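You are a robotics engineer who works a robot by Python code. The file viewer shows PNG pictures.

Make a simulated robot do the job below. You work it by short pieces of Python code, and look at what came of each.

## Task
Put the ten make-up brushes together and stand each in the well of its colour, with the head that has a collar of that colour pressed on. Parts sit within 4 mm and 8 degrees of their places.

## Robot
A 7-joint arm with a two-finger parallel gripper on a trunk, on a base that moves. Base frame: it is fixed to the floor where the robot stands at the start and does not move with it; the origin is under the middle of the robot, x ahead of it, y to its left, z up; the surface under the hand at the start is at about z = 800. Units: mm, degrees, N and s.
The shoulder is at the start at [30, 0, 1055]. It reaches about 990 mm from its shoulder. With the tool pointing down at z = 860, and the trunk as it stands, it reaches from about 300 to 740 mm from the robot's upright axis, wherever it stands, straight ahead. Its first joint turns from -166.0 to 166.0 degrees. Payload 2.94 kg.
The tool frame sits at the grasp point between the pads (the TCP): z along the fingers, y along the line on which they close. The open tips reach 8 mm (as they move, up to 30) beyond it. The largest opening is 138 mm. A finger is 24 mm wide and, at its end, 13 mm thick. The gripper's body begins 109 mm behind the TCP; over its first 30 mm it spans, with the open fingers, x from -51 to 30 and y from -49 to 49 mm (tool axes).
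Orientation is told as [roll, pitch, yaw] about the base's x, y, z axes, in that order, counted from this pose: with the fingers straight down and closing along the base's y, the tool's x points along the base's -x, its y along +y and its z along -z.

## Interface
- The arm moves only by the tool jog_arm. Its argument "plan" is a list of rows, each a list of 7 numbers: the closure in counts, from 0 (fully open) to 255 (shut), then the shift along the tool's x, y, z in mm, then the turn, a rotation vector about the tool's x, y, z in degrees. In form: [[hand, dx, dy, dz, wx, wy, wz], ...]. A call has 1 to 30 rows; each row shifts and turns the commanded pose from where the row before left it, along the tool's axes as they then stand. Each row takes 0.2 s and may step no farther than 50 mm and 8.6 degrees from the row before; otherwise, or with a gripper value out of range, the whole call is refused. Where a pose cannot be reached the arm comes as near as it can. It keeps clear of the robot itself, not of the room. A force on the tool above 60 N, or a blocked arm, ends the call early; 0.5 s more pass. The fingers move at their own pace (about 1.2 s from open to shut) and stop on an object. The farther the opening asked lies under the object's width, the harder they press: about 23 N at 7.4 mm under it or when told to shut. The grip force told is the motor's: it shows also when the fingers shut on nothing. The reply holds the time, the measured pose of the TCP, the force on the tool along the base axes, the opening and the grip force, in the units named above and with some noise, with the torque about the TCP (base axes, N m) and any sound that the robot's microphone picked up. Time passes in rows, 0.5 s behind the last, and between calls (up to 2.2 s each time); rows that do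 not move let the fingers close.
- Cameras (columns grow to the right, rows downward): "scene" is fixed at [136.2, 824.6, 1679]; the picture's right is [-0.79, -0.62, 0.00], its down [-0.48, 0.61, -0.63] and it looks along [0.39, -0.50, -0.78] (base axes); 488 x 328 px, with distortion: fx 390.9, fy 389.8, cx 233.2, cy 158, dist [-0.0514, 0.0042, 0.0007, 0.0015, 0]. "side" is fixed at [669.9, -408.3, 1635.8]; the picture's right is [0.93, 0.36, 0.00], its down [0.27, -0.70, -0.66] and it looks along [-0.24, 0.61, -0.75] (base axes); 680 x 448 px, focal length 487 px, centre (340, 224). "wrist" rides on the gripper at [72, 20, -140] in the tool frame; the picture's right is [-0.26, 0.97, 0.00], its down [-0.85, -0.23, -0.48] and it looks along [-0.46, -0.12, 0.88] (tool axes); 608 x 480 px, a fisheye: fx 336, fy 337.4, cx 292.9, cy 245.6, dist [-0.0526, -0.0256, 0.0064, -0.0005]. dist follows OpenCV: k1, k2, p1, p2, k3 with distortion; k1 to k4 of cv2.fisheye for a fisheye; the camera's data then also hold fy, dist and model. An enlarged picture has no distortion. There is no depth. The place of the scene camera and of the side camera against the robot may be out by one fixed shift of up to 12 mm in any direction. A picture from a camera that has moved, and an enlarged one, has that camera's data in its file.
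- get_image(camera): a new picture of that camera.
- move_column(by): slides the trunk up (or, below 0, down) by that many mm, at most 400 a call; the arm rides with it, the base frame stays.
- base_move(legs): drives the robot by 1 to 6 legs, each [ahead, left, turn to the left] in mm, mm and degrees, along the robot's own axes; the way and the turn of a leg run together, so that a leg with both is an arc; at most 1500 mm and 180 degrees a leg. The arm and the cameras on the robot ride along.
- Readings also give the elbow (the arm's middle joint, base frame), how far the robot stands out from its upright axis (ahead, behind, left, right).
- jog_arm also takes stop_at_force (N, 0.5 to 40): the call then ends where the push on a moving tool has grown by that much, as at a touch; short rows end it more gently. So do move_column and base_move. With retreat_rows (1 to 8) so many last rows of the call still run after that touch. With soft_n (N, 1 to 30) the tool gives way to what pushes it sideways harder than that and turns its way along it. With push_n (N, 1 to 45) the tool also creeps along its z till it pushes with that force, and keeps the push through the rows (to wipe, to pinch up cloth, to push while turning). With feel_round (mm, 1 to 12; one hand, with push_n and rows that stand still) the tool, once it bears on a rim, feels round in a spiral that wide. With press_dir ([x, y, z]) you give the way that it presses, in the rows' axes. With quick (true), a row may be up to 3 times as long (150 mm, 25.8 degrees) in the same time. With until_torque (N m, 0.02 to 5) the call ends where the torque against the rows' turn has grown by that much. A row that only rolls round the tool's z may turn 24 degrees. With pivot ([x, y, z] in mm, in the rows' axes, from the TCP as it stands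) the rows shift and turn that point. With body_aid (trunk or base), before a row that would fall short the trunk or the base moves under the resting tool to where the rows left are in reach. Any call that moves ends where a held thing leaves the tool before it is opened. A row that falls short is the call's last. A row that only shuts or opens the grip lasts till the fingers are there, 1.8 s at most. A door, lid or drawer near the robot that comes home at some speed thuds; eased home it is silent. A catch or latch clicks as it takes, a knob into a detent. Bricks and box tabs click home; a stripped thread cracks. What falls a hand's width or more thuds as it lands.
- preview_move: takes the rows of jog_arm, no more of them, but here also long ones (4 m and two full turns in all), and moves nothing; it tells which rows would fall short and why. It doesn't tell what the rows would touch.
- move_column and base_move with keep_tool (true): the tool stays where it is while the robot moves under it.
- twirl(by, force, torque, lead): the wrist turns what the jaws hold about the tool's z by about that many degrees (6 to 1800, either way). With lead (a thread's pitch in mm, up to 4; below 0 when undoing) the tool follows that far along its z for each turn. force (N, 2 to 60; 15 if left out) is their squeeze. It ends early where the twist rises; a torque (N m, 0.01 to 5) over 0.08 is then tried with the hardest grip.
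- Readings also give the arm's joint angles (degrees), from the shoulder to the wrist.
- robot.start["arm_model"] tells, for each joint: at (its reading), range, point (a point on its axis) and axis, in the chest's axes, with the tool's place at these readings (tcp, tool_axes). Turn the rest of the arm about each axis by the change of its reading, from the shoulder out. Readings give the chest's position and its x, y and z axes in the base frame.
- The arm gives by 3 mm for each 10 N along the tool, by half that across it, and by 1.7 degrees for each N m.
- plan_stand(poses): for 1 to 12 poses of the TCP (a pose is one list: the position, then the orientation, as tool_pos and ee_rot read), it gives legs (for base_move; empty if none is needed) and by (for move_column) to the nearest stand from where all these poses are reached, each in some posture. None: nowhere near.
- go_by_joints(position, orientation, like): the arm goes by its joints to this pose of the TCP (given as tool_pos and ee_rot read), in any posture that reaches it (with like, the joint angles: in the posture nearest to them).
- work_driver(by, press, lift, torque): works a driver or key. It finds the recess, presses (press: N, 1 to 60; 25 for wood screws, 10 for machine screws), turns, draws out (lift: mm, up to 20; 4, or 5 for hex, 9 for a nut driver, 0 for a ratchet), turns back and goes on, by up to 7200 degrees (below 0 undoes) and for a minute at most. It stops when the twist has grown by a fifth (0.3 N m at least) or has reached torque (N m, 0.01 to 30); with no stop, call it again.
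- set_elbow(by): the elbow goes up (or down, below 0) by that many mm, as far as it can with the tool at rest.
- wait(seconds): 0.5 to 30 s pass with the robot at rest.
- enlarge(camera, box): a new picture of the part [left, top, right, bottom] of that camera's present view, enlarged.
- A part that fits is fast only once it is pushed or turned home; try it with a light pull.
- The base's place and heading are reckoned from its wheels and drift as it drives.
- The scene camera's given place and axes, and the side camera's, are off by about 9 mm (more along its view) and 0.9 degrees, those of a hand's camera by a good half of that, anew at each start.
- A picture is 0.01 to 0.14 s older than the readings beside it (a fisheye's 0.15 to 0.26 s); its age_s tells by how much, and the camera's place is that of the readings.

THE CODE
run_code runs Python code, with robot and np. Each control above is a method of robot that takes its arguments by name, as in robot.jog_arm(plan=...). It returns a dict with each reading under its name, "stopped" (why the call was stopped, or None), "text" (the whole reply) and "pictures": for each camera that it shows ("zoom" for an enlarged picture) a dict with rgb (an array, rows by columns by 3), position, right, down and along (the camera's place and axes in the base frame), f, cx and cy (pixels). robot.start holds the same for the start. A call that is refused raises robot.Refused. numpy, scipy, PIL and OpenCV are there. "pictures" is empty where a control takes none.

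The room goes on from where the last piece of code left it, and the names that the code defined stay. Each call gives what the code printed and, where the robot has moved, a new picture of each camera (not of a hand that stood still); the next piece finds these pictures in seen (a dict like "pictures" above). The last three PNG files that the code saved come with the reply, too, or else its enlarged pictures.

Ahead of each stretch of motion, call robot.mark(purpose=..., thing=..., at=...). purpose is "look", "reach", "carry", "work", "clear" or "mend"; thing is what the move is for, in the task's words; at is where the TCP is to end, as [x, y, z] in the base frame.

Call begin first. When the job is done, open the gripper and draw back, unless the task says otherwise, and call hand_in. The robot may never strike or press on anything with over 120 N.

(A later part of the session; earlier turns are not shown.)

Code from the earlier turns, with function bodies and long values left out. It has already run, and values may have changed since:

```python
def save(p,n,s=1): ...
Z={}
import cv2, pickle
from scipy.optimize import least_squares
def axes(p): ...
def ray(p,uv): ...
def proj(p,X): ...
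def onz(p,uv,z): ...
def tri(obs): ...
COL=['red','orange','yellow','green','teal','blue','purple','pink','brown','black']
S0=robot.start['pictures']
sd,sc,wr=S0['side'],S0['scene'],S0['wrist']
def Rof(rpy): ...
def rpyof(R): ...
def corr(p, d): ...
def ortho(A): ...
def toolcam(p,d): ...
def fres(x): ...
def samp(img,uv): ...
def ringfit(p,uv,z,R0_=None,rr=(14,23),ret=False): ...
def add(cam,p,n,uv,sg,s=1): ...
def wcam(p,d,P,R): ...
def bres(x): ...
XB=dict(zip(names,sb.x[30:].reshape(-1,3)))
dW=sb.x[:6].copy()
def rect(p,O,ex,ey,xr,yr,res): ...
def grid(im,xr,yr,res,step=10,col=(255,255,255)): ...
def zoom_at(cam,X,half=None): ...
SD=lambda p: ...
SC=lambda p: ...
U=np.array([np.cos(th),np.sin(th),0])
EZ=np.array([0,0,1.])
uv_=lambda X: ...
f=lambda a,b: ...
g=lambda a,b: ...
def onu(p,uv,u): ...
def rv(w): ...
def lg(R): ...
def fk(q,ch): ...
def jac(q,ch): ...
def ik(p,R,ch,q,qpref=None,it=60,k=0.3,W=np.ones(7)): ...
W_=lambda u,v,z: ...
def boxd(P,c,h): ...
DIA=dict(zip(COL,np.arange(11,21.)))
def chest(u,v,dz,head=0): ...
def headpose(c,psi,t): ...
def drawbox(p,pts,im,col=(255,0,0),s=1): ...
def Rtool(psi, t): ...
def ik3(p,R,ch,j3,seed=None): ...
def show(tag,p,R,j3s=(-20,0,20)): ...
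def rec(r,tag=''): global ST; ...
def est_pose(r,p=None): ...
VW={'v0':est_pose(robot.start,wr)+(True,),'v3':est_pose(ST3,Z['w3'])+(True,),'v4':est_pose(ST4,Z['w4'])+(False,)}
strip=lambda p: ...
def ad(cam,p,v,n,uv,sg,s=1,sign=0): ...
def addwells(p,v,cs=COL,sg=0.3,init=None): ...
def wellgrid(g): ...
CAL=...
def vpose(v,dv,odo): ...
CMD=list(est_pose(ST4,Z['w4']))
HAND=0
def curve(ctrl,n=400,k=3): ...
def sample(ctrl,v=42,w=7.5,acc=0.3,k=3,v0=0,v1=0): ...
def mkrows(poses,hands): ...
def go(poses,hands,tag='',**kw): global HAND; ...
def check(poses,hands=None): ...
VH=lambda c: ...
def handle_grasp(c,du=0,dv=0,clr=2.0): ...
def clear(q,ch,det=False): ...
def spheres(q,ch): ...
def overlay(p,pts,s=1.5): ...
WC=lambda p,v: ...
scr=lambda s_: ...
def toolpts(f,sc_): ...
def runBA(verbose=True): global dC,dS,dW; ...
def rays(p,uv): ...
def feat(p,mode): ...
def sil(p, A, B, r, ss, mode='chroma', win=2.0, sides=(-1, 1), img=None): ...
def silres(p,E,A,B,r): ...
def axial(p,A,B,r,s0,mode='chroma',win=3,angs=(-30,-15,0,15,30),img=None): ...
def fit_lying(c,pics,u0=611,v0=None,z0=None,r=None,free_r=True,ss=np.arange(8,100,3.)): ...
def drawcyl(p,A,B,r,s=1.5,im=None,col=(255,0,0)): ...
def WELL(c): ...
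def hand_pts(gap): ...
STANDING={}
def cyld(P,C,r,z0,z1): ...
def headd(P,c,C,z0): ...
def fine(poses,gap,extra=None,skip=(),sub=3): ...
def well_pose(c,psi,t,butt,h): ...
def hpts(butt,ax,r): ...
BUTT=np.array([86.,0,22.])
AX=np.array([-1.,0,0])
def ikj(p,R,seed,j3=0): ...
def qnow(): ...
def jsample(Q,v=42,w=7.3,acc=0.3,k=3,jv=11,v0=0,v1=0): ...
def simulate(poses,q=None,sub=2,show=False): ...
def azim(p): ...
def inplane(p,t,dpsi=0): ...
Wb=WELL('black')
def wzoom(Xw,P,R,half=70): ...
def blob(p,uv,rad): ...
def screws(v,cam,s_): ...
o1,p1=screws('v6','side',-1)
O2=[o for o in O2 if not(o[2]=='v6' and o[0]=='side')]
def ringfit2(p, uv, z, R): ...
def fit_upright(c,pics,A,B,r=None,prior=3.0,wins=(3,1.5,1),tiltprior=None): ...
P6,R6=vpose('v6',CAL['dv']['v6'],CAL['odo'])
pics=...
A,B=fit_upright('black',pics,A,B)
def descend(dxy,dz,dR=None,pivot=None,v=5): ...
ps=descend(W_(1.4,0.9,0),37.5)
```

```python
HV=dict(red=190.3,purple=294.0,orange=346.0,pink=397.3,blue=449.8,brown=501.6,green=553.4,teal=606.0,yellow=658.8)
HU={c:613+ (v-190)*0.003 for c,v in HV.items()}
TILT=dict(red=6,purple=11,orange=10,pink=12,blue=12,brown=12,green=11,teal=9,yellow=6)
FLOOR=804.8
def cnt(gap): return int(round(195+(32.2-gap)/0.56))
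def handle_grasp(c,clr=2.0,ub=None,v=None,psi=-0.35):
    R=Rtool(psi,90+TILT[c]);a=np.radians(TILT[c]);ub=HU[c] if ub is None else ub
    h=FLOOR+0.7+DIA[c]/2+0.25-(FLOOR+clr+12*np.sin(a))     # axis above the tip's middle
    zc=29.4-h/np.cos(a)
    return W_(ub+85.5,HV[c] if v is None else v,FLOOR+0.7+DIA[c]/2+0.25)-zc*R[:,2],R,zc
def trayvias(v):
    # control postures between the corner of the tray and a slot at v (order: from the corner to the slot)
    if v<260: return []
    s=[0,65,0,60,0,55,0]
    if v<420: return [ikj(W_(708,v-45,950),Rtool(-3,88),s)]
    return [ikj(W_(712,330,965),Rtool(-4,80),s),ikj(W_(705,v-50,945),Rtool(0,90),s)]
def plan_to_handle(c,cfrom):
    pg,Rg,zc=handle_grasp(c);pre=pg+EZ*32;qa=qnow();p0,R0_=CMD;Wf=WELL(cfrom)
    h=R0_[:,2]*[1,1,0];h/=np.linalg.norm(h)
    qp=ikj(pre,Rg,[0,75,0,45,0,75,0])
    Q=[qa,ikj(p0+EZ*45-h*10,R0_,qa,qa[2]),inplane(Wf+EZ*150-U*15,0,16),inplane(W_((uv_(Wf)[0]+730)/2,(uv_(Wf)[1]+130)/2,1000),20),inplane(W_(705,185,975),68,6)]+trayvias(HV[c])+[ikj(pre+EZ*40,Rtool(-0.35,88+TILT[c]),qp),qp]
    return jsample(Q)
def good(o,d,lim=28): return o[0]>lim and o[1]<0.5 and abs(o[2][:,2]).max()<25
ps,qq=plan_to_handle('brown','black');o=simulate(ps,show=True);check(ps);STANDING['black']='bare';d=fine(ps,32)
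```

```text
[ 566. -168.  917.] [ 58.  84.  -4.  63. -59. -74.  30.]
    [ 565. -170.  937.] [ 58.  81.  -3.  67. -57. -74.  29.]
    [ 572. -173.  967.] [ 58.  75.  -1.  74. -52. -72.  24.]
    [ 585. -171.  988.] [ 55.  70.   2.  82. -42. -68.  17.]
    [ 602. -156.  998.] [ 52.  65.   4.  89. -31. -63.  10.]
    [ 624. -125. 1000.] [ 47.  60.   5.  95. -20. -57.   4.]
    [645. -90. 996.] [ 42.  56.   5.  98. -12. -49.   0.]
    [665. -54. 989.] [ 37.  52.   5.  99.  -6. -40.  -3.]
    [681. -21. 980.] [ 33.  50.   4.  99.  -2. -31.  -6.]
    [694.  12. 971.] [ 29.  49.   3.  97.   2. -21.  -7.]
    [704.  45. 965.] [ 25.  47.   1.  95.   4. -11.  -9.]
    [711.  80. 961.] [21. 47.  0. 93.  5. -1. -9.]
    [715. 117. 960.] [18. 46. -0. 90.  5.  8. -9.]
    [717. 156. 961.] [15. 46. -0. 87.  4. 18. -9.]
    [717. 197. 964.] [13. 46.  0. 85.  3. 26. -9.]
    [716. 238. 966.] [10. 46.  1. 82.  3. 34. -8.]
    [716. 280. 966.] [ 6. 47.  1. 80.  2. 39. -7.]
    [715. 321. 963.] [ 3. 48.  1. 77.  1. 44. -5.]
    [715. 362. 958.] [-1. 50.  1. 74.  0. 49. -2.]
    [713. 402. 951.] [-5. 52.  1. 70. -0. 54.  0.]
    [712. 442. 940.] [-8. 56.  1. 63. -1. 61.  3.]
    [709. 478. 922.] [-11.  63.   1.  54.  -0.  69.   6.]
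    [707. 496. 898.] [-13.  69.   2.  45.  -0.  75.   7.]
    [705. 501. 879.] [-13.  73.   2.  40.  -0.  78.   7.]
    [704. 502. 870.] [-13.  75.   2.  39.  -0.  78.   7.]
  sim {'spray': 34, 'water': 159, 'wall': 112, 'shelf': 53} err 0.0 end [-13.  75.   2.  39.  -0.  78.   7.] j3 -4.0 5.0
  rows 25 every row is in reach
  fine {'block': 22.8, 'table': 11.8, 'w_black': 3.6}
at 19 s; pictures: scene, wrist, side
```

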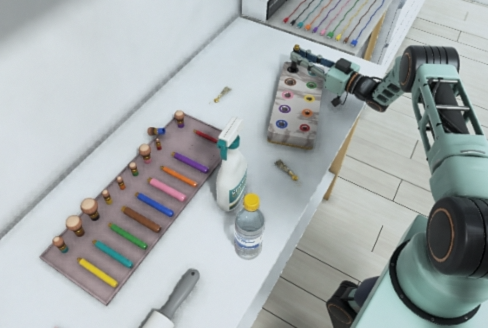

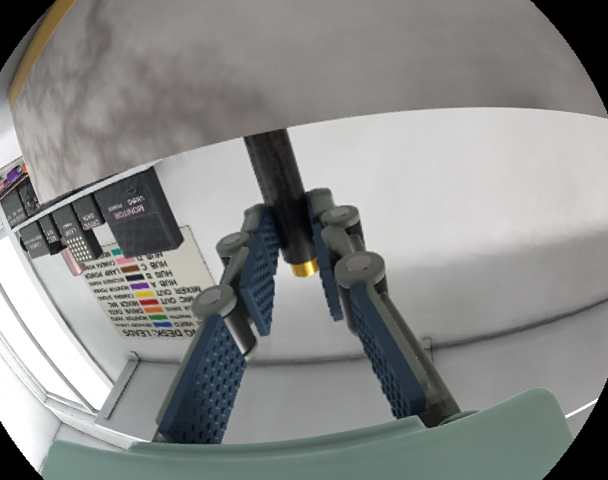

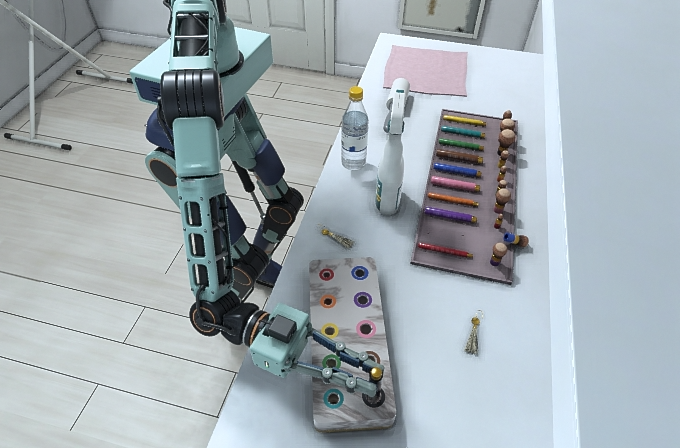

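```python
def trayvias(v):
    if v<260: return []
    s=[0,65,0,60,0,55,0]
    if v<420: return [ikj(W_(716,v-45,945),Rtool(-3,88),s)]
    return [ikj(W_(724,330,960),Rtool(-4,82),s),ikj(W_(708,v-50,940),Rtool(0,90),s)]
def plan_to_handle(c,cfrom):
    pg,Rg,zc=handle_grasp(c);pre=pg+EZ*32;qa=qnow();p0,R0_=CMD;Wf=WELL(cfrom)
    h=R0_[:,2]*[1,1,0];h/=np.linalg.norm(h)
    qp=ikj(pre,Rg,[0,75,0,45,0,75,0])
    Q=[qa,ikj(p0+EZ*55-h*8,R0_,qa,qa[2]),inplane(Wf+EZ*155-U*15,0,16),inplane(W_((uv_(Wf)[0]+740)/2,(uv_(Wf)[1]+130)/2,1000),20),inplane(W_(720,175,970),68,6)]+trayvias(HV[c])+[ikj(pre+EZ*40,Rtool(-0.35,88+TILT[c]),qp),qp]
    return jsample(Q)
def release(c,what,gap):
    robot.mark(purpose='clear',thing=c+' '+what,at=CMD[0].round().tolist())
    return go([tuple(CMD)],cnt(gap),'release '+c)
def to_handle(c,cfrom):
    ps,qq=plan_to_handle(c,cfrom);o=simulate(ps);d=fine(ps,ST['finger_gap'])
    assert good(o,d) and len(ps)<=30 and min(d.values())>1,'path'
    robot.mark(purpose='reach',thing=c+' handle',at=handle_grasp(c)[0].round().tolist())
    n=len(ps);return go(ps,[HAND]*4+[cnt(DIA[c]+12.5)]*(n-4),'pre '+c)
r=release('black','handle',32.2);print([l for l in r['text'].split('\n') if 'sound' in l or 'heard' in l])
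if r['finger_gap']>29:
    r=to_handle('brown','black')
    Z['a']=robot.enlarge(camera='wrist',box=[150,20,430,330])['pictures']['zoom'];save(Z['a'],'a.png',1.5)
    Z['b']=zoom_at('side',Wb+EZ*30);save(Z['b'],'b.png',1.5)
```

```text
release black | t 19.6 stop None uvz [ 566.12 -168.59  907.9 ] rot [179.8, -89.7, 177.0] F [0.3, 0.0, -0.3] gap 32.4 grip 0.0 q [58.5, 85.2, -3.4, 61.2, -58.7, -74.5, 30.1]
   meas-cmd uvz [-0.87 -0.47  0.02] rot [-0.05 -0.3  -0.29] chest [-6.7, 423.8, 1184.5]
[]
  sim {'spray': 49, 'water': 159, 'wall': 112, 'shelf': 52} err 0.0 end [-13.  75.   2.  39.  -1.  78.   7.] j3 -4.0 5.0
  fine {'block': 22.9, 'table': 12.0, 'w_black': 3.8}
pre brown | t 25.1 stop None uvz [705.15 501.77 870.2 ] rot [0.0, 11.9, 6.6] F [0.3, -0.1, -0.1] gap 32.4 grip 0.1 q [-12.9, 74.7, 3.1, 39.1, -1.5, 78.0, 7.8]
   meas-cmd uvz [0.87 0.2  0.15] rot [-0.   -0.1  -0.14] chest [-6.7, 423.7, 1184.5]
at 25 s; pictures: scene, wrist, side, a.png, b.png
```

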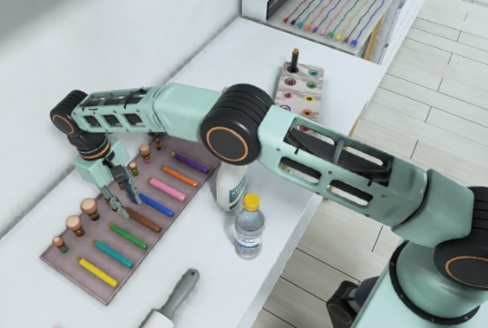

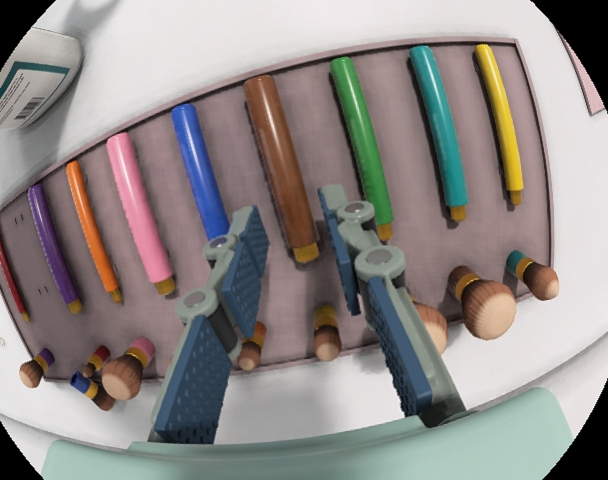

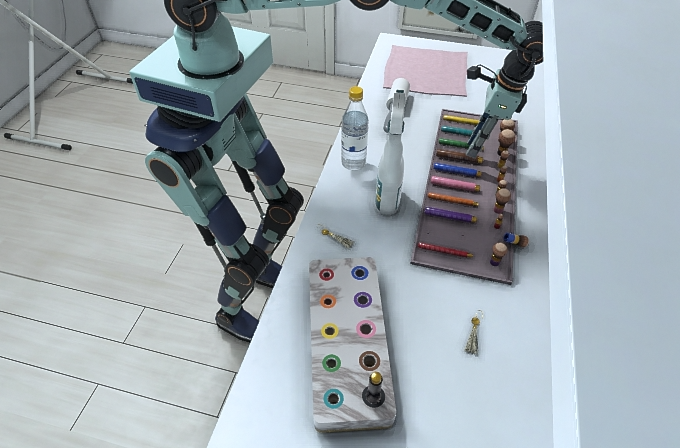

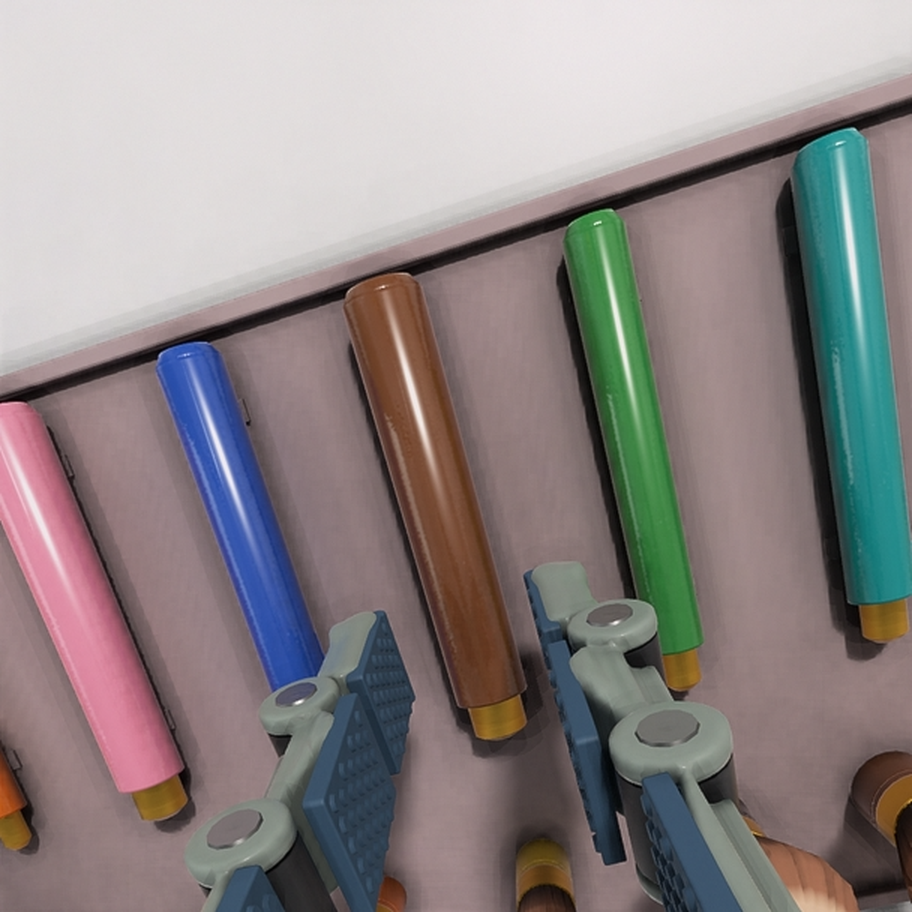

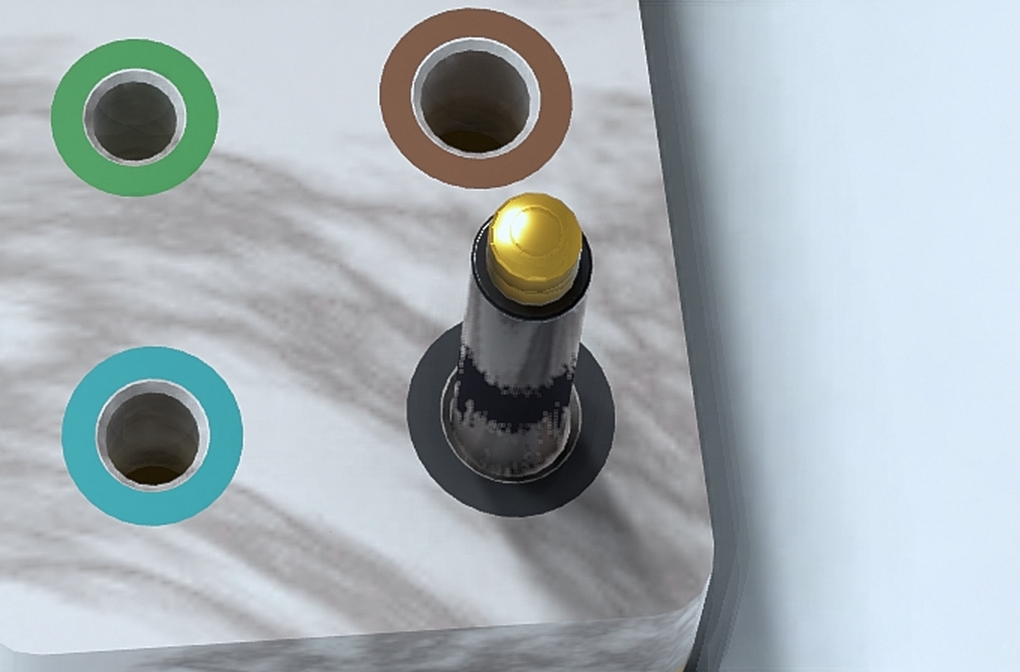

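```python
def curpose(p=None):
    P,R=est_pose(ST,p);return (P+CMD[0])/2,rv(0.3*lg(CMD[1]@R.T))@R
def measure_handle(c,p):
    P,R=curpose(p);cam=wcam(p,dW,P,R);r=DIA[c]/2+0.25;z=FLOOR+0.7+r;u0=HU[c]
    x=np.array([HV[c],HV[c],r]);AB=lambda y:(W_(u0,y[0],z),W_(u0+105,y[1],z));img=feat(cam,'chroma')
    for win in(3,1.5,1):
        E=sil(cam,*AB(x),x[2],np.arange(8,100,2.),win=win,img=img)
        s=least_squares(lambda y:silres(cam,E,*AB(y),y[2]),x,loss='cauchy',f_scale=0.1);x=s.x
    A,B=AB(x);sh=axial(cam,A,B,x[2],105,img=img,win=4);bt=axial(cam,A,B,x[2]-1.6,0,img=img,win=4)
    off=uv_(P-CMD[0])
    print('  handle',c,'v',x[:2],'r',x[2].round(2),'res',np.median(abs(s.fun)).round(2),'shoulder',np.round(sh,2),'butt',np.round(bt,2),'pose-cmd',off)
    return dict(ub=u0+sh[0]-105-off[0],v=x[0]+(x[1]-x[0])*85.5/105-off[1],psi=np.degrees((x[1]-x[0])/105),ok=np.median(abs(s.fun))<0.2 and abs(x[2]-r)<0.6 and sh[1]<0.4 and abs(sh[0]-105)<3)
m=measure_handle('brown',Z['a']);print(m)
Z['ch']=zoom_at('side',W_(670,242,805));save(Z['ch'],'a.png',2)
Z['chw']=robot.enlarge(camera='wrist',box=[0,190,110,320])['pictures']['zoom'];save(Z['chw'],'b.png',1.5)
o1,p1=screws('v6','side',-1) if False else (None,None)
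```

```text
handle brown v [501.2  500.67] r 9.35 res 0.04 shoulder [106.9    0.14] butt [1.43 0.42] pose-cmd [ 0.13 -0.13 -0.34]
{'ub': np.float64(615.7047228683241), 'v': np.float64(500.8982305415839), 'psi': np.float64(-0.2870180149069443), 'ok': np.True_}
at 25 s; pictures: a.png, b.png
```

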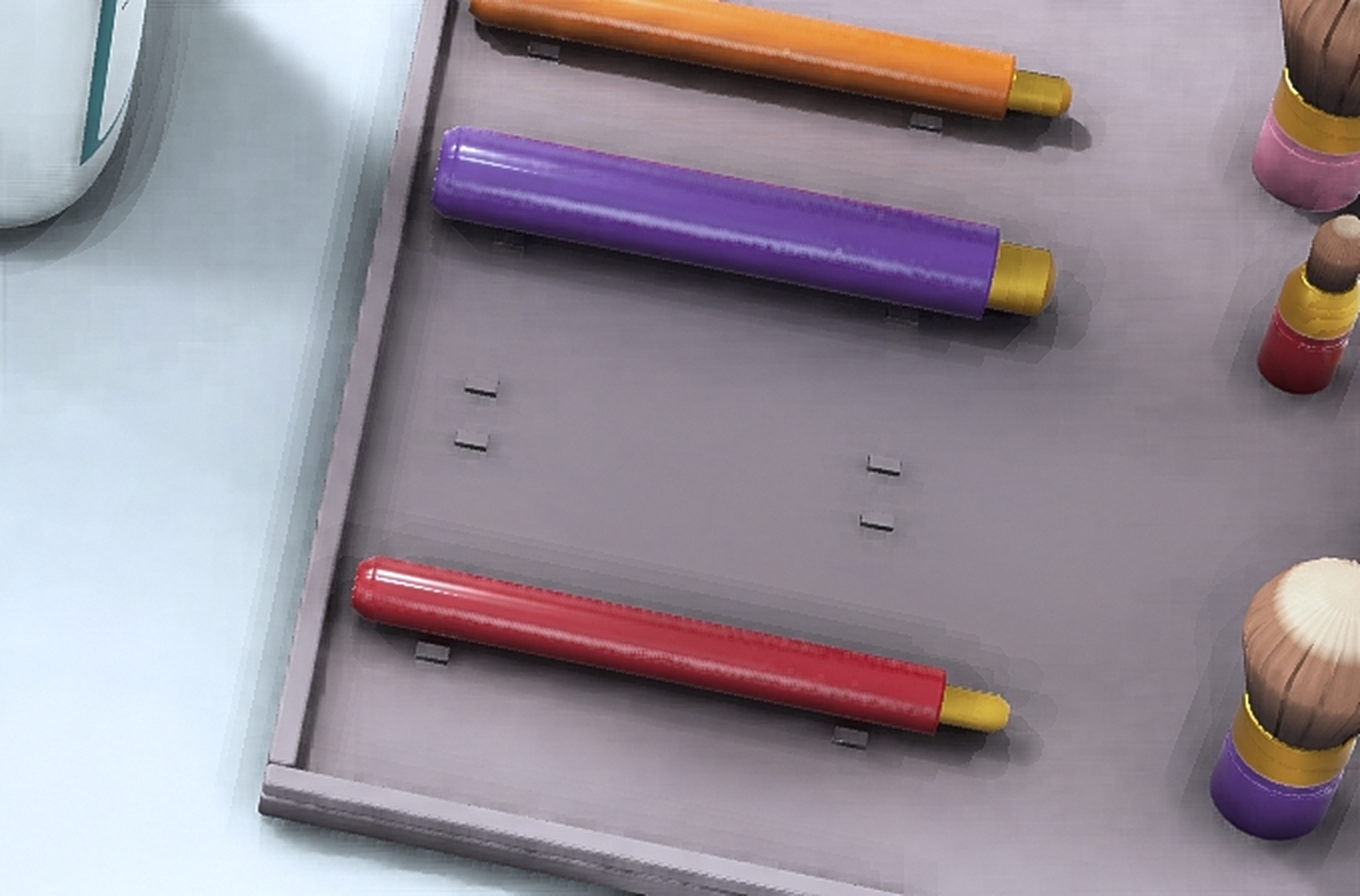

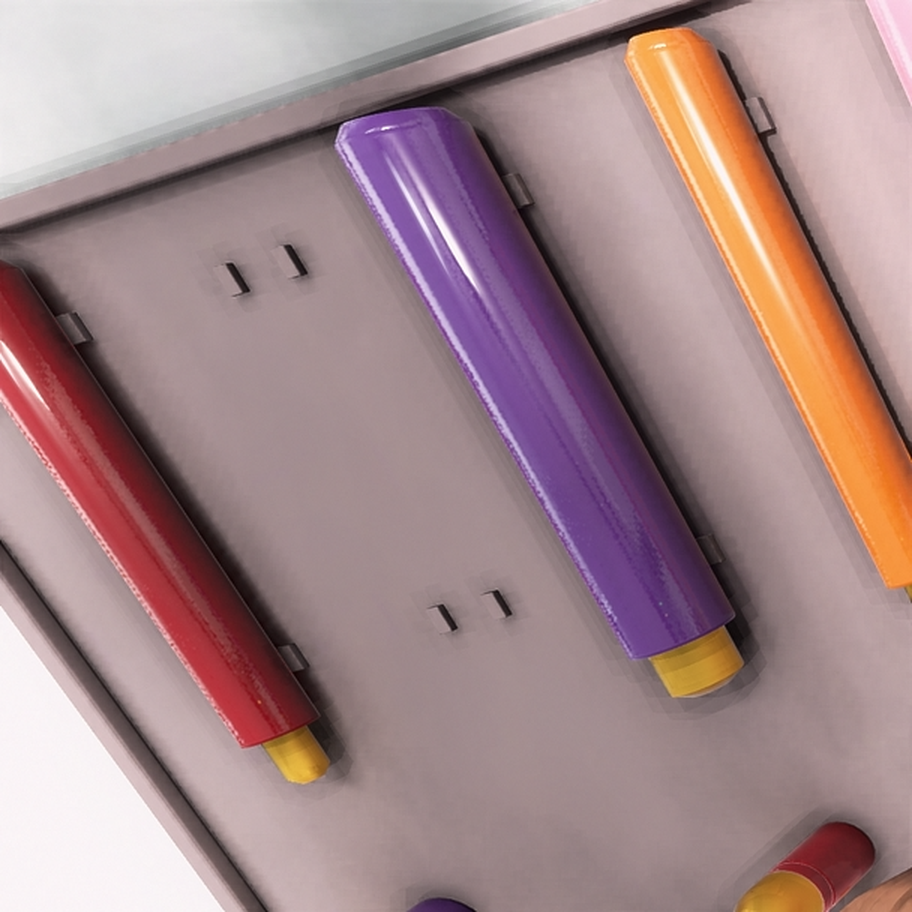

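```python
VW['v7']=est_pose(ST,Z['a'])+(False,);Z['a7']=Z['a']
o1,p1=screws('v7','side',-1);o2,p2=screws('v7','scene',1)
ok=lambda o:o
for n,a,b,c in[('k1',(482,384),(286,263),(1010,742)),('k2',(472,437),(226,280),(1045,699)),('k3',(884,463),(492,606),None),('k4',(877,519),(437,619),None)]:
    obs=[(SD(Z['ch']),(np.array(a)+.5)/2-.5),(WC(Z['chw'],'v7'),(np.array(b)+.5)/1.5-.5)]+([(SC(Z['b2']),(np.array(c)+.5)/2.5-.5)] if c else [])
    X,e=tri(obs);print(n,uv_(X),e)
save(p1,'a.png');
if p2 is not None: save(p2,'b.png')
```

```text
side sa [-2.5  1.1]; side sb [-2.5  1.2]; side sc [-2.8  1.3]; side sd [-2.8  1.1]; 
scene sa [ 4.3 10.9]; scene sb [-0.1  2.9]; scene sc [-0.4  2.7]; scene sd [-4.6 17.4]; 
k1 [630.13 248.5  806.03] [0.3, 1.0, 0.7]
k2 [629.89 234.65 806.36] [0.3, 0.8, 0.6]
k3 [705.23 247.76 806.55] [0.4, 0.4]
k4 [705.05 233.95 806.42] [0.3, 0.3]
at 25 s; pictures: a.png, b.png
```

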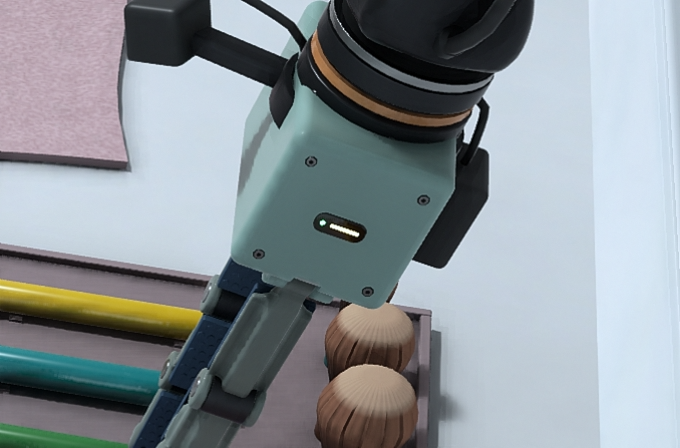

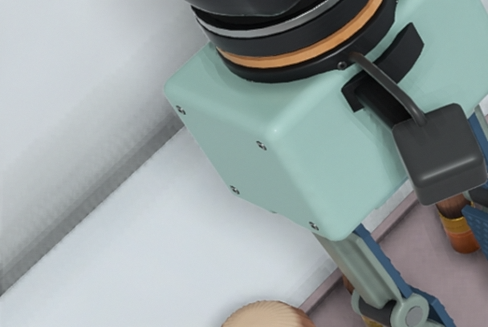

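```python
HELD={}
def handle_grasp(c,clr=2.0,ub=None,v=None,psi=-0.3):
    R=Rtool(psi,90+TILT[c]);a=np.radians(TILT[c]);ub=HU[c] if ub is None else ub
    za=FLOOR+0.3+DIA[c]/2;h=za-(FLOOR+clr+12*np.sin(a));zc=29.4-h/np.cos(a)
    return W_(ub+85.5,HV[c] if v is None else v,za)-zc*R[:,2],R,zc
def grasp_handle(c,m,clr=2.0):
    pg,Rg,zc=handle_grasp(c,clr,m['ub'],m['v'],m['psi'])
    ps=sample([tuple(CMD),(pg+EZ*16,Rg),(pg,Rg)],v=25,w=5,acc=0.3)
    r=go(ps+[ps[-1]]*2,[HAND]*(len(ps)+1)+[255],'grasp '+c)
    a=np.radians(TILT[c]);ax=np.array([-np.cos(a),0,-np.sin(a)])
    HELD.update(c=c,ax=ax,butt=np.array([0,0,zc])-85.5*ax)
    assert abs(r['finger_gap']-DIA[c]-0.5)<1.8 and r['stopped'] is None,'grasp'
    return r
def plan_to_well(c,psi):
    t=TILT[c];pre,Rw=well_pose(c,psi,t,HELD['butt'],14);qa=qnow();p0,R0_=CMD;Wf=WELL(c)
    qe=ikj(pre,Rw,[59,75,0,90,-55,-70,15])
    Q=[qa,ikj(p0+EZ*60,Rtool(-0.3,87+t),qa,qa[2])]+trayvias(HV[c])[::-1]+[inplane(W_(720,min(175,HV[c]-40),975),68,6),inplane(W_((uv_(Wf)[0]+740)/2,(uv_(Wf)[1]+130)/2,1020),24),inplane(Wf+EZ*185-U*12,t-3,16),ikj(pre+EZ*45,Rw,qe),qe]
    return jsample(Q)
def to_well(c,psi):
    ps,qq=plan_to_well(c,psi);o=simulate(ps);d=fine(ps,DIA[c]+.5,hpts(HELD['butt'],HELD['ax'],DIA[c]/2))
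    assert good(o,d) and len(ps)<=30 and min(v for k,v in d.items() if k not in('tray','table'))>6,'path'
    robot.mark(purpose='carry',thing=c+' handle',at=(ps[-1][0]-EZ*54).round().tolist())
    return go(ps,255,'carry '+c)
def refine_pose(c):
    # hand pose from the readings, the well's ring in the wrist view and the screws in the fixed views
    P,R=curpose(ST['pictures'].get('wrist'));pw=wzoom(WELL(c)+EZ*32,P,R,100);cam=wcam(pw,dW,P,R)
    uv0=proj(cam,WELL(c))[0];Rr=14.7+0.5*COL.index(c)
    best=None
    for dz in(-1.5,0,1.5):
        uv,z,e=ringfit2(cam,proj(cam,WELL(c)+EZ*dz)[0],WELL(c)[2]+dz,Rr)
        if best is None or e<best[2]:best=(uv,z,e)
    uv,z,e=best;X=onz(cam,uv,z);print('  ring seen - model',uv_(X-WELL(c)),'res',round(e,2))
    return P,R,pw,uv,X,e
def measure_at_well(c,show=True):
    P,R,pw,uv,X,e=refine_pose(c)
    cam=wcam(pw,dW,P,R)
    if e<0.25:
        o,d=ray(cam,uv);w=WELL(c)-o;P=P+(w-d*(w@d));cam=wcam(pw,dW,P,R)
    A=P+R@HELD['butt'];B=A+R@HELD['ax']*105;ps_=zoom_at('side',WELL(c)+EZ*50);pc=zoom_at('scene',WELL(c)+EZ*45)
    ss=np.arange(6,62,2.);mode='lum' if c=='black' else 'chroma'
    pics=[(cam,mode,ss,1),(SD(ps_),mode,ss,1),(SC(pc),mode,ss,.6)]
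    A2,B2=fit_upright(c,pics,A,B,r=DIA[c]/2+0.2,prior=1.5)
    b=axial(cam,A2,B2,DIA[c]/2-1.5,0,mode,4)
    print('  butt-well',uv_(A2-WELL(c)),'model',uv_(A-WELL(c)),'tilt',np.degrees(uv_(B2-A2)[:2]/105),'butt axial',np.round(b,2))
    if show:
        i1=drawcyl(cam,A2,B2,DIA[c]/2,1);i2=drawcyl(pics[1][0],A2,B2,DIA[c]/2,608/448);save(np.hstack([i1,i2[:608]]),'a.png')
    return A2,B2
grasp_handle('brown',m,2.0)
to_well('brown',-14)
A,B=measure_at_well('brown')
```

```text
grasp brown | t 27.1 stop None uvz [706.52 499.79 838.6 ] rot [0.0, 11.9, 6.6] F [-0.2, -0.6, 0.0] gap 20.1 grip 22.6 q [-12.9, 79.0, 3.0, 35.8, -1.5, 77.1, 7.6]
   meas-cmd uvz [ 0.33 -1.08  0.55] rot [-0.   -0.1  -0.21] chest [-6.6, 423.8, 1184.5]
  sim {'spray': 49, 'water': 139, 'wall': 110, 'shelf': 53} err 0.0 end [ 62.  64.   5.  93. -60. -61.  18.] j3 -0.0 8.0
  fine {'block': 14.0, 'table': 7.5, 'tray': 2.5}
carry brown | t 32.3 stop None uvz [ 544.18 -110.03  949.3 ] rot [-0.7, -77.9, -6.4] F [-0.4, 0.4, -1.1] gap 20.1 grip 22.8 q [61.8, 64.0, 4.7, 92.5, -60.1, -61.4, 18.2]
   meas-cmd uvz [-1.45 -1.8   0.43] rot [-0.12  0.13 -0.18] chest [-6.6, 423.8, 1184.6]
  ring seen - model [ 2.   -0.75 -1.86] res 0.19
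  fit r 8.59 med res [0.07, 0.26, 0.26]
  butt-well [-4.04 -0.71 15.09] model [-0.55 -1.18 15.09] tilt [ 1.81 -1.28] butt axial [0.06 0.15]
at 32 s; pictures: scene, wrist, side, a.png
```

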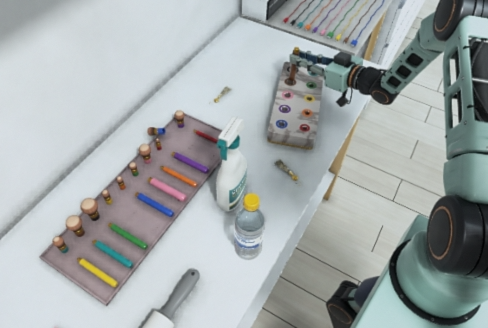

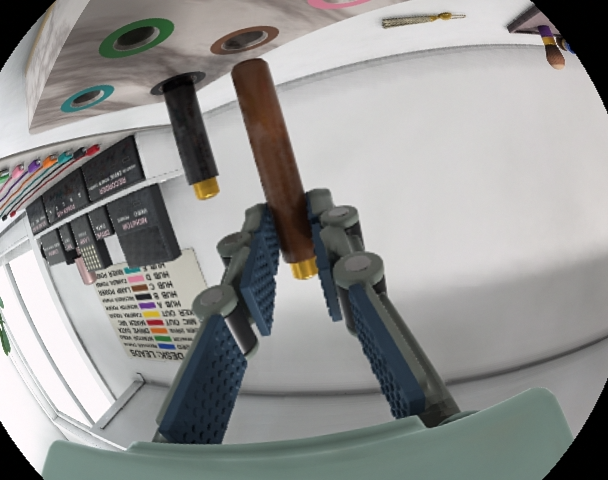

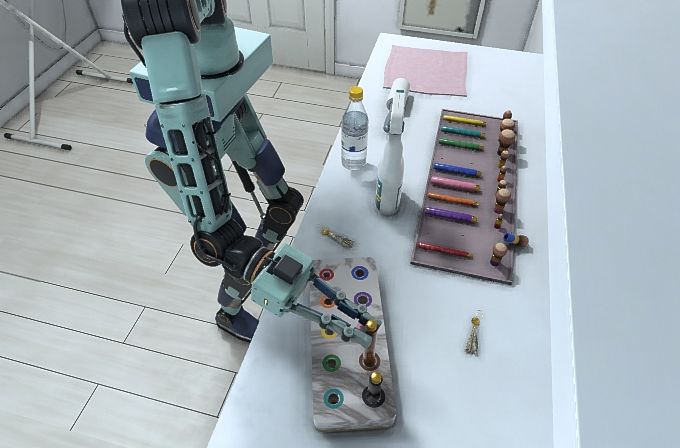

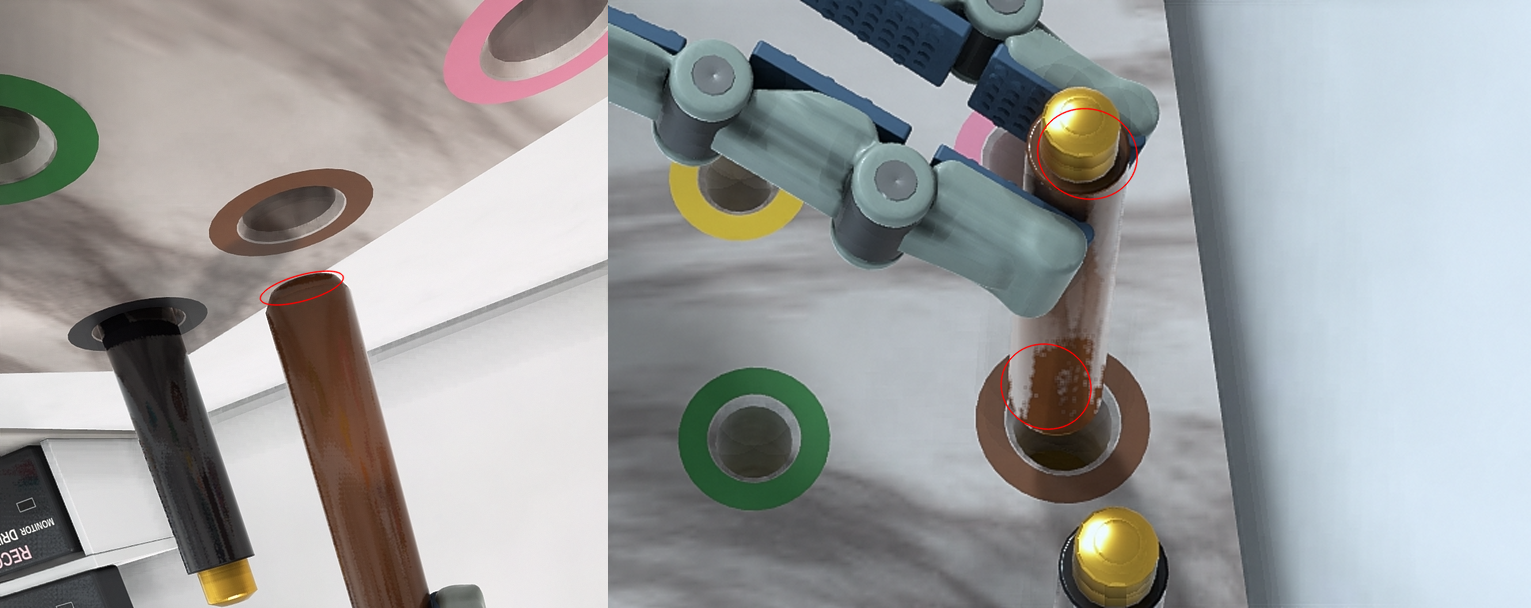

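```python
def goldmask(p):
    hsv=cv2.cvtColor(p['rgb'],cv2.COLOR_RGB2HSV).astype(int)
    m=((hsv[...,0]>=16)&(hsv[...,0]<=32)&(hsv[...,1]>105)&(hsv[...,2]>55)).astype(np.uint8)
    return cv2.morphologyEx(m,cv2.MORPH_OPEN,np.ones((3,3),np.uint8))
TT=np.linspace(0,2*np.pi,48,endpoint=False);DIRS=np.c_[np.cos(TT),np.sin(TT)]
def revolve(C,ax,prof):
    e1=np.cross(ax,[0.6,0.8,0.05]);e1/=np.linalg.norm(e1);e2=np.cross(ax,e1);ring=np.outer(np.cos(TT),e1)+np.outer(np.sin(TT),e2)
    return np.vstack([C+ax*s+r*ring for s,r in prof])
PEG=dict(dr=2.5,L=12.,ch=2.5,cr=2.0)
def pegprof(c,P=None):
    P=P or PEG;r=DIA[c]/2+0.15-P['dr'];return [(0,r),(P['L']-P['ch'],r),(P['L'],max(0.5,r-P['cr']))]
def support(p,X): return (proj(p,X)@DIRS.T).max(0)
def masksupport(p,X,m,grow=2.5):
    uv=proj(p,X);D=np.linalg.norm(X.mean(0)-p['position']);roi=np.zeros_like(m);cv2.fillConvexPoly(roi,cv2.convexHull(uv.astype(np.float32)).astype(np.int32),1)
    k=int(grow*p['f']/D)*2+1;roi=cv2.dilate(roi,cv2.getStructuringElement(cv2.MORPH_ELLIPSE,(k,k)))
    yy,xx=np.nonzero(m&roi)
    if len(xx)<20:return None,None,D
    pts=cv2.convexHull(np.c_[xx,yy].astype(np.float32))[:,0];return (pts@DIRS.T).max(0)+0.5,pts,D
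def fit_peg(c,pics,C,ax=EZ,zsig=0.5,sig=3,free=False,draw=False):
    x=np.r_[C,[PEG[k] for k in PEG]];x0=x.copy();ms=[goldmask(p) for p in pics]
    X=lambda y:revolve(y[:3],ax,pegprof(c,dict(zip(PEG,y[3:]))))
    for grow in(4,2,1.5):
        S=[masksupport(p,X(x),m,grow) for p,m in zip(pics,ms)]
        f=lambda y:np.concatenate([(support(p,X(y))-s[0])*s[2]/p['f'] for p,s in zip(pics,S) if s[0] is not None]+[(y-x0)/np.r_[sig,sig,zsig,[2 if free else 0.02]*4]*0.3])
        s_=least_squares(f,x,loss='cauchy',f_scale=0.2);x=s_.x
    res=[round(float(np.median(abs((support(p,X(x))-s[0])*s[2]/p['f']))),2) if s[0] is not None else None for p,s in zip(pics,S)]
    if draw:
        T=[]
        for p,s in zip(pics,S):
            u,v=proj(p,x[:3]+ax*6)[0];h=int(18*p['f']/s[2]);k=300/(2*h);M=np.array([[k,0,150-k*u],[0,k,150-k*v]]);im=cv2.warpAffine(p['rgb'],M,(300,300),flags=cv2.INTER_CUBIC)
            hull=cv2.convexHull((proj(p,X(x))@M[:,:2].T+M[:,2]).astype(np.float32));cv2.polylines(im,[np.round(hull*16).astype(np.int32)],True,(255,0,0),1,cv2.LINE_AA,4);T.append(im)
        TILES.append(np.hstack(T))
    return x[:3],x[3:],res
TILES=[]
P,R,pw,uv,X,e=refine_pose('brown')
Cb=WELL('black')+EZ*65
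pk=[SD(zoom_at('side',Cb)),SC(zoom_at('scene',Cb)),wcam(wzoom(Cb,P,R,50),dW,P,R)]
C,sh,res=fit_peg('black',pk,Cb,zsig=5,free=True,draw=True);print(uv_(C-WELL('black')),sh,res)
Bm=P+R@(HELD['butt']+105*HELD['ax'])
pk2=[SD(zoom_at('side',Bm)),SC(zoom_at('scene',Bm)),wcam(wzoom(Bm,P,R,50),dW,P,R)]
C,sh,res=fit_peg('brown',pk2[:2],Bm,zsig=5,free=True,draw=True);print(uv_(C-WELL('brown')),uv_(Bm-WELL('brown')),sh,res)
save(np.hstack(TILES),'a.png')
o1,p1=screws2=None,None
```

```text
ring seen - model [ 2.   -0.75 -1.86] res 0.19
[-0.05  0.17 67.26] [ 2.39 11.55  1.8   4.76] [0.09, 1.67, 0.06]
[ -3.18  -0.72 117.28] [ -0.71  -0.93 119.19] [ 2.34 11.69  1.93  2.73] [0.13, 0.1]
at 32 s; pictures: a.png
```

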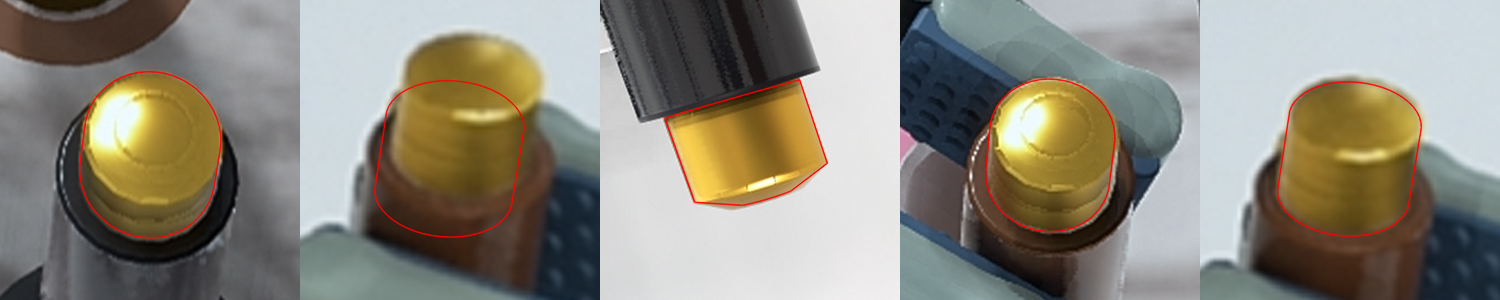

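```python
from scipy.ndimage import gaussian_laplace
def screws(v,cam,s_,PR=None,quiet=False):
    P,R=PR if PR is not None else VW[v][:2];tp=toolpts(CAL['f'],CAL['scr']);ns=('sa','sb','sc','sd');X=[P+R@(np.array(tp[n])*[1,s_,1]) for n in ns]
    F=SD if cam=='side' else SC;pos=F(S0[cam])['position'];w=pos-np.mean(X,0);D=np.linalg.norm(w)
    if w@R[:,1]*s_/D<0.2:return [],None
    p=zoom_at(cam,np.mean(X,0));q=F(p);out=[];offs=[]
    for n,x in zip(ns,X):
        # rectify onto the face: the screw is a dark disc of about 2.3 mm radius
        im=rect(q,x,R[:,0],R[:,2],(-8,8),(-8,8),8).astype(float).mean(2)
        L=gaussian_laplace(np.log(im+10),8*1.5);L[:24]=L[-24:]=-9;L[:,:24]=L[:,-24:]=-9
        offs.append(L)
    Ls=sum(np.clip(L,0,np.median([a.max() for a in offs])) for L in offs);j,i=np.unravel_index(Ls.argmax(),Ls.shape)
    for n,x,L in zip(ns,X,offs):
        sub=L[j-6:j+7,i-6:i+7];a,b=np.unravel_index(sub.argmax(),sub.shape)
        if min(a,b)==0 or max(a,b)==12 or sub.max()<0.4*np.median([l[j,i] for l in offs]):continue
        dx=(i-6+b)/8-8;dz=8-(j-6+a)/8;uv=proj(q,x+R[:,0]*dx+R[:,2]*dz)[0]
        out.append((cam,strip(p),v,n,s_,uv,0.7))
        if not quiet:print(cam,n,(uv-proj(q,x)[0]).round(1),end='; ')
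    if not quiet:print()
    return (out if len(out)>=3 else []),p
def rings_in_wrist(v,P,R,cs,quiet=False):
    out=[]
    for c in cs:
        if c in STANDING:continue
        u=proj(wcam(wr,dW,P,R),WELL(c))[0]
        if not(60<u[0]<540 and 22<u[1]<400):continue
        pw=wzoom(WELL(c),P,R,55);cam=wcam(pw,dW,P,R);Rr=14.65+0.5*COL.index(c);best=None
        for dz in(-2,-1,0,1,2):
            uv,z,e=ringfit2(cam,proj(cam,WELL(c)+EZ*dz)[0],WELL(c)[2]+dz,Rr)
            if best is None or e<best[2]:best=(uv,z,e)
        uv,z,e=best
        if not quiet:print('  ring',c,uv_(onz(cam,uv,z)-WELL(c)),round(e,2))
        if e<0.15:out.append(('wrist',strip(pw),v,'well_'+c,0,uv,1.2))
    return out
VW['v8']=est_pose(ST,ST['pictures']['wrist'])+(False,)
o1,p1=screws('v8','side',-1);o2,p2=screws('v8','scene',1);o3=rings_in_wrist('v8',*VW['v8'][:2],COL)
O2+=o1+o2+o3
# the earlier view over the tray
O2+=[('side',strip(zoom_dummy),'v7',n,-1,uv,0.6) for n,uv,zoom_dummy in []]
del VW['v7']
runBA()
P8,R8=vpose('v8',CAL['dv']['v8'],CAL['odo']);print('pose-cmd',uv_(P8-CMD[0]),'butt-well',uv_(P8+R8@HELD['butt']-WELL('brown')),'shoulder',uv_(P8+R8@(HELD['butt']+105*HELD['ax'])-WELL('brown')))
```

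```text
Traceback (most recent call last):
  File "code49", line 36, in <module>
    VW['v8']=est_pose(ST,ST['pictures']['wrist'])+(False,)
                         ~~~~~~~~~~~~~~^^^^^^^^^
KeyError: 'wrist'
at 32 s; pictures: none, as the robot has not moved
```

```python
def wpic(): return robot.get_image(camera='wrist')['pictures']['wrist']
VW['v8']=est_pose(ST,wpic())+(False,)
o1,p1=screws('v8','side',-1);o2,p2=screws('v8','scene',1);o3=rings_in_wrist('v8',*VW['v8'][:2],COL)
O2+=o1+o2+o3
del VW['v7']
runBA()
P8,R8=vpose('v8',CAL['dv']['v8'],CAL['odo']);print('pose-cmd',uv_(P8-CMD[0]),'butt-well',uv_(P8+R8@HELD['butt']-WELL('brown')),'shoulder',uv_(P8+R8@(HELD['butt']+105*HELD['ax'])-WELL('brown')))
save(p1,'a.png')
```

```text
side sa [0.7 2.9]; side sb [1.2 3.3]; side sc [1.2 3.8]; side sd [1.7 4.1]; 
scene sa [-0.   0.5]; scene sb [0.2 0.8]; scene sc [-0.   0.7]; scene sd [-0.   0.5]; 
  ring green [-0.33 -0.87 -1.17] 0.12
  ring teal [ 0.   -1.37 -1.29] 0.18
  ring brown [ 0.96 -1.03 -2.3 ] 0.2
cost 62.44880721988936 447
f [ -2.81  -0.87   5.06   0.23   0.14  -0.36  69.84  11.52   7.02 -26.96 -33.21 -66.74  12.93  82.53 -30.04  83.42 -70.06  70.48] +- [0.21 0.14 0.6  0.05 0.05 0.04 0.29 0.15 0.6  0.72 0.69 0.65 0.14 0.2  0.55 0.22 0.57 0.29]
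ds [-8.21 -4.21  2.33  0.12 -0.3   0.21] +- [1.12 1.03 1.13 0.05 0.07 0.05]
dc [  4.9   -7.15 -20.56   0.95  -0.43   0.01] +- [1.11 1.2  1.27 0.05 0.05 0.07]
odo [-1.35  1.65 -0.18] +- [0.74 1.   0.09]
scr [  21.04   47.67 -123.54 -165.62   29.97   -8.44   30.92  -48.75] +- [0.05 0.17 0.6  0.63 0.14 0.58 0.12 0.57]
g [439.09  98.11 844.23  -1.13  62.11  66.12] +- [0.53 0.4  0.47 0.   0.09 0.11]
v0 [-0.27 -0.21  0.33  0.01 -0.05 -0.01]
v3 [ 0.26  0.22 -0.32 -0.02  0.01  0.01]
v4 [ 0.22 -0.27  0.32 -0.1   0.01 -0.12]
v5 [ 0.05  0.43 -1.26  0.   -0.02 -0.01]
v6 [-0.78 -0.13  0.1   0.   -0.02  0.07]
v8 [ 0.26  0.06  0.18  0.   -0.33  0.13]
pose-cmd [-0.79 -1.29 -0.38] butt-well [-0.02 -1.63 13.88] shoulder [ -0.43  -1.27 118.88]
at 32 s; pictures: a.png
```

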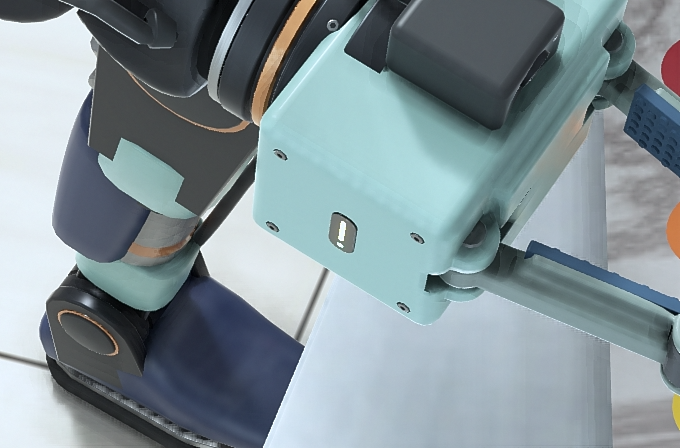

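```python
PEG=dict(dr=2.35,L=12.2,ch=2.3,cr=3.5)
def pegprof(c,P=None):
    P=P or PEG;r=DIA[c]/2+0.15-P['dr'];return [(0,r),(P['L']-P['ch'],r),(P['L']-0.5,max(0.8,r-P['cr'])),(P['L'],0.3)]
def handpose(quiet=True,rings=True):
    pw=wpic();P,R=est_pose(ST,pw)
    obs=screws(None,'side',-1,(P,R),quiet)[0]+screws(None,'scene',1,(P,R),quiet)[0]+(rings_in_wrist(None,P,R,COL,quiet) if rings else [])
    tp=toolpts(CAL['f'],CAL['scr'])
    def f(d):
        P2=P+d[:3];R2=rv(np.radians(d[3:]))@R;r=[d/[.7,.7,.7,.15,.15,.15]]
        for cam,p,_,n,s_,uv,sg in obs:
            if cam=='wrist': r.append((proj(wcam(p,dW,P2,R2),XB[n])[0]-uv)/(sg*2))
            else: r.append((proj((SD if cam=='side' else SC)(p),P2+R2@(np.array(tp[n])*[1,s_,1]))[0]-uv)/sg)
        return np.concatenate(r)
    s=least_squares(f,np.zeros(6),loss='soft_l1');d=s.x;P2=P+d[:3];R2=rv(np.radians(d[3:]))@R
    print('  hand: obs',len(obs),'cost',round(s.cost,1),'pose-cmd',uv_(P2-CMD[0]),np.degrees(uv_(lg(R2@CMD[1].T))))
    return P2,R2
def measure_at_well(c,show=True):
    global TILES
    P,R=handpose();Wc=WELL(c);pw=wzoom(Wc+EZ*32,P,R,100);cam=wcam(pw,dW,P,R)
    A=P+R@HELD['butt'];B=A+R@HELD['ax']*105;r=DIA[c]/2+0.15
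    sp=SD(zoom_at('side',Wc+EZ*60));pc=SC(zoom_at('scene',Wc+EZ*75));TILES=[]
    C,_,res=fit_peg(c,[sp,pc],B,zsig=0.4,draw=True)
    x0=np.r_[A[:2],B[:2],r];x=x0.copy();AB=lambda y:(np.r_[y[:2],A[2]],np.r_[y[2:4],B[2]])
    pics=[(cam,np.arange(14,64,2.),1),(sp,np.arange(3.5,14,1.),0.7)];imgs=[feat(p,'lum') for p,_,_ in pics]
    pegok=all(e is not None and e<0.35 for e in res[:1])
    for win in(2.5,1.2,0.8):
        Es=[sil(p,*AB(x),x[4],ss,'lum',win,img=im) for (p,ss,_),im in zip(pics,imgs)]
        f=lambda y:np.concatenate([silres(p,E,*AB(y),y[4])*w for (p,_,w),E in zip(pics,Es) if len(E)]+[(y[:4]-x0[:4])*0.1,(y[2:4]-C[:2])*(0.5 if pegok else 0),((y[:2]-y[2:4])-(x0[:2]-x0[2:4]))*0.15,[(y[4]-r)*1.5]])
        x=least_squares(f,x,loss='soft_l1',f_scale=0.15).x
    A2,B2=AB(x);b=axial(cam,A2,B2,DIA[c]/2-1.5,0,'lum',4)
    print('  peg',uv_(C-Wc),res,'sil res',[round(float(np.median(abs(silres(p,E,A2,B2,x[4])))),2) if len(E) else None for (p,_,_),E in zip(pics,Es)],'r',x[4].round(2))
    print('  butt-well',uv_(A2-Wc),'model',uv_(A-Wc),'tilt',np.degrees(uv_(B2-A2)[:2]/105),'butt axial',np.round(b,2),'in-hand diff',R.T@(A2-A),R.T@(B2-B))
    if show:
        i1=drawcyl(cam,A2,B2,DIA[c]/2,1);i2=drawcyl(sp,A2,B2,DIA[c]/2,608/448);save(np.hstack([i1,i2[:608]]),'a.png')
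    return A2,B2
A,B=measure_at_well('brown');save(np.hstack(TILES),'b.png')
```

```text
hand: obs 9 cost 3.1 pose-cmd [-0.85 -1.23 -0.48] [-0.2  -0.17  0.  ]
  peg [ -3.14  -0.56 117.19] [0.12, 0.07] sil res [0.04, 0.12] r 9.72
  butt-well [-2.25 -0.95 13.76] model [-0.16 -1.57 13.76] tilt [-0.57  0.12] butt axial [0.01 0.02] in-hand diff [ 0.44  0.1  -2.13] [ 0.58 -0.21 -2.78]
at 32 s; pictures: a.png, b.png
```

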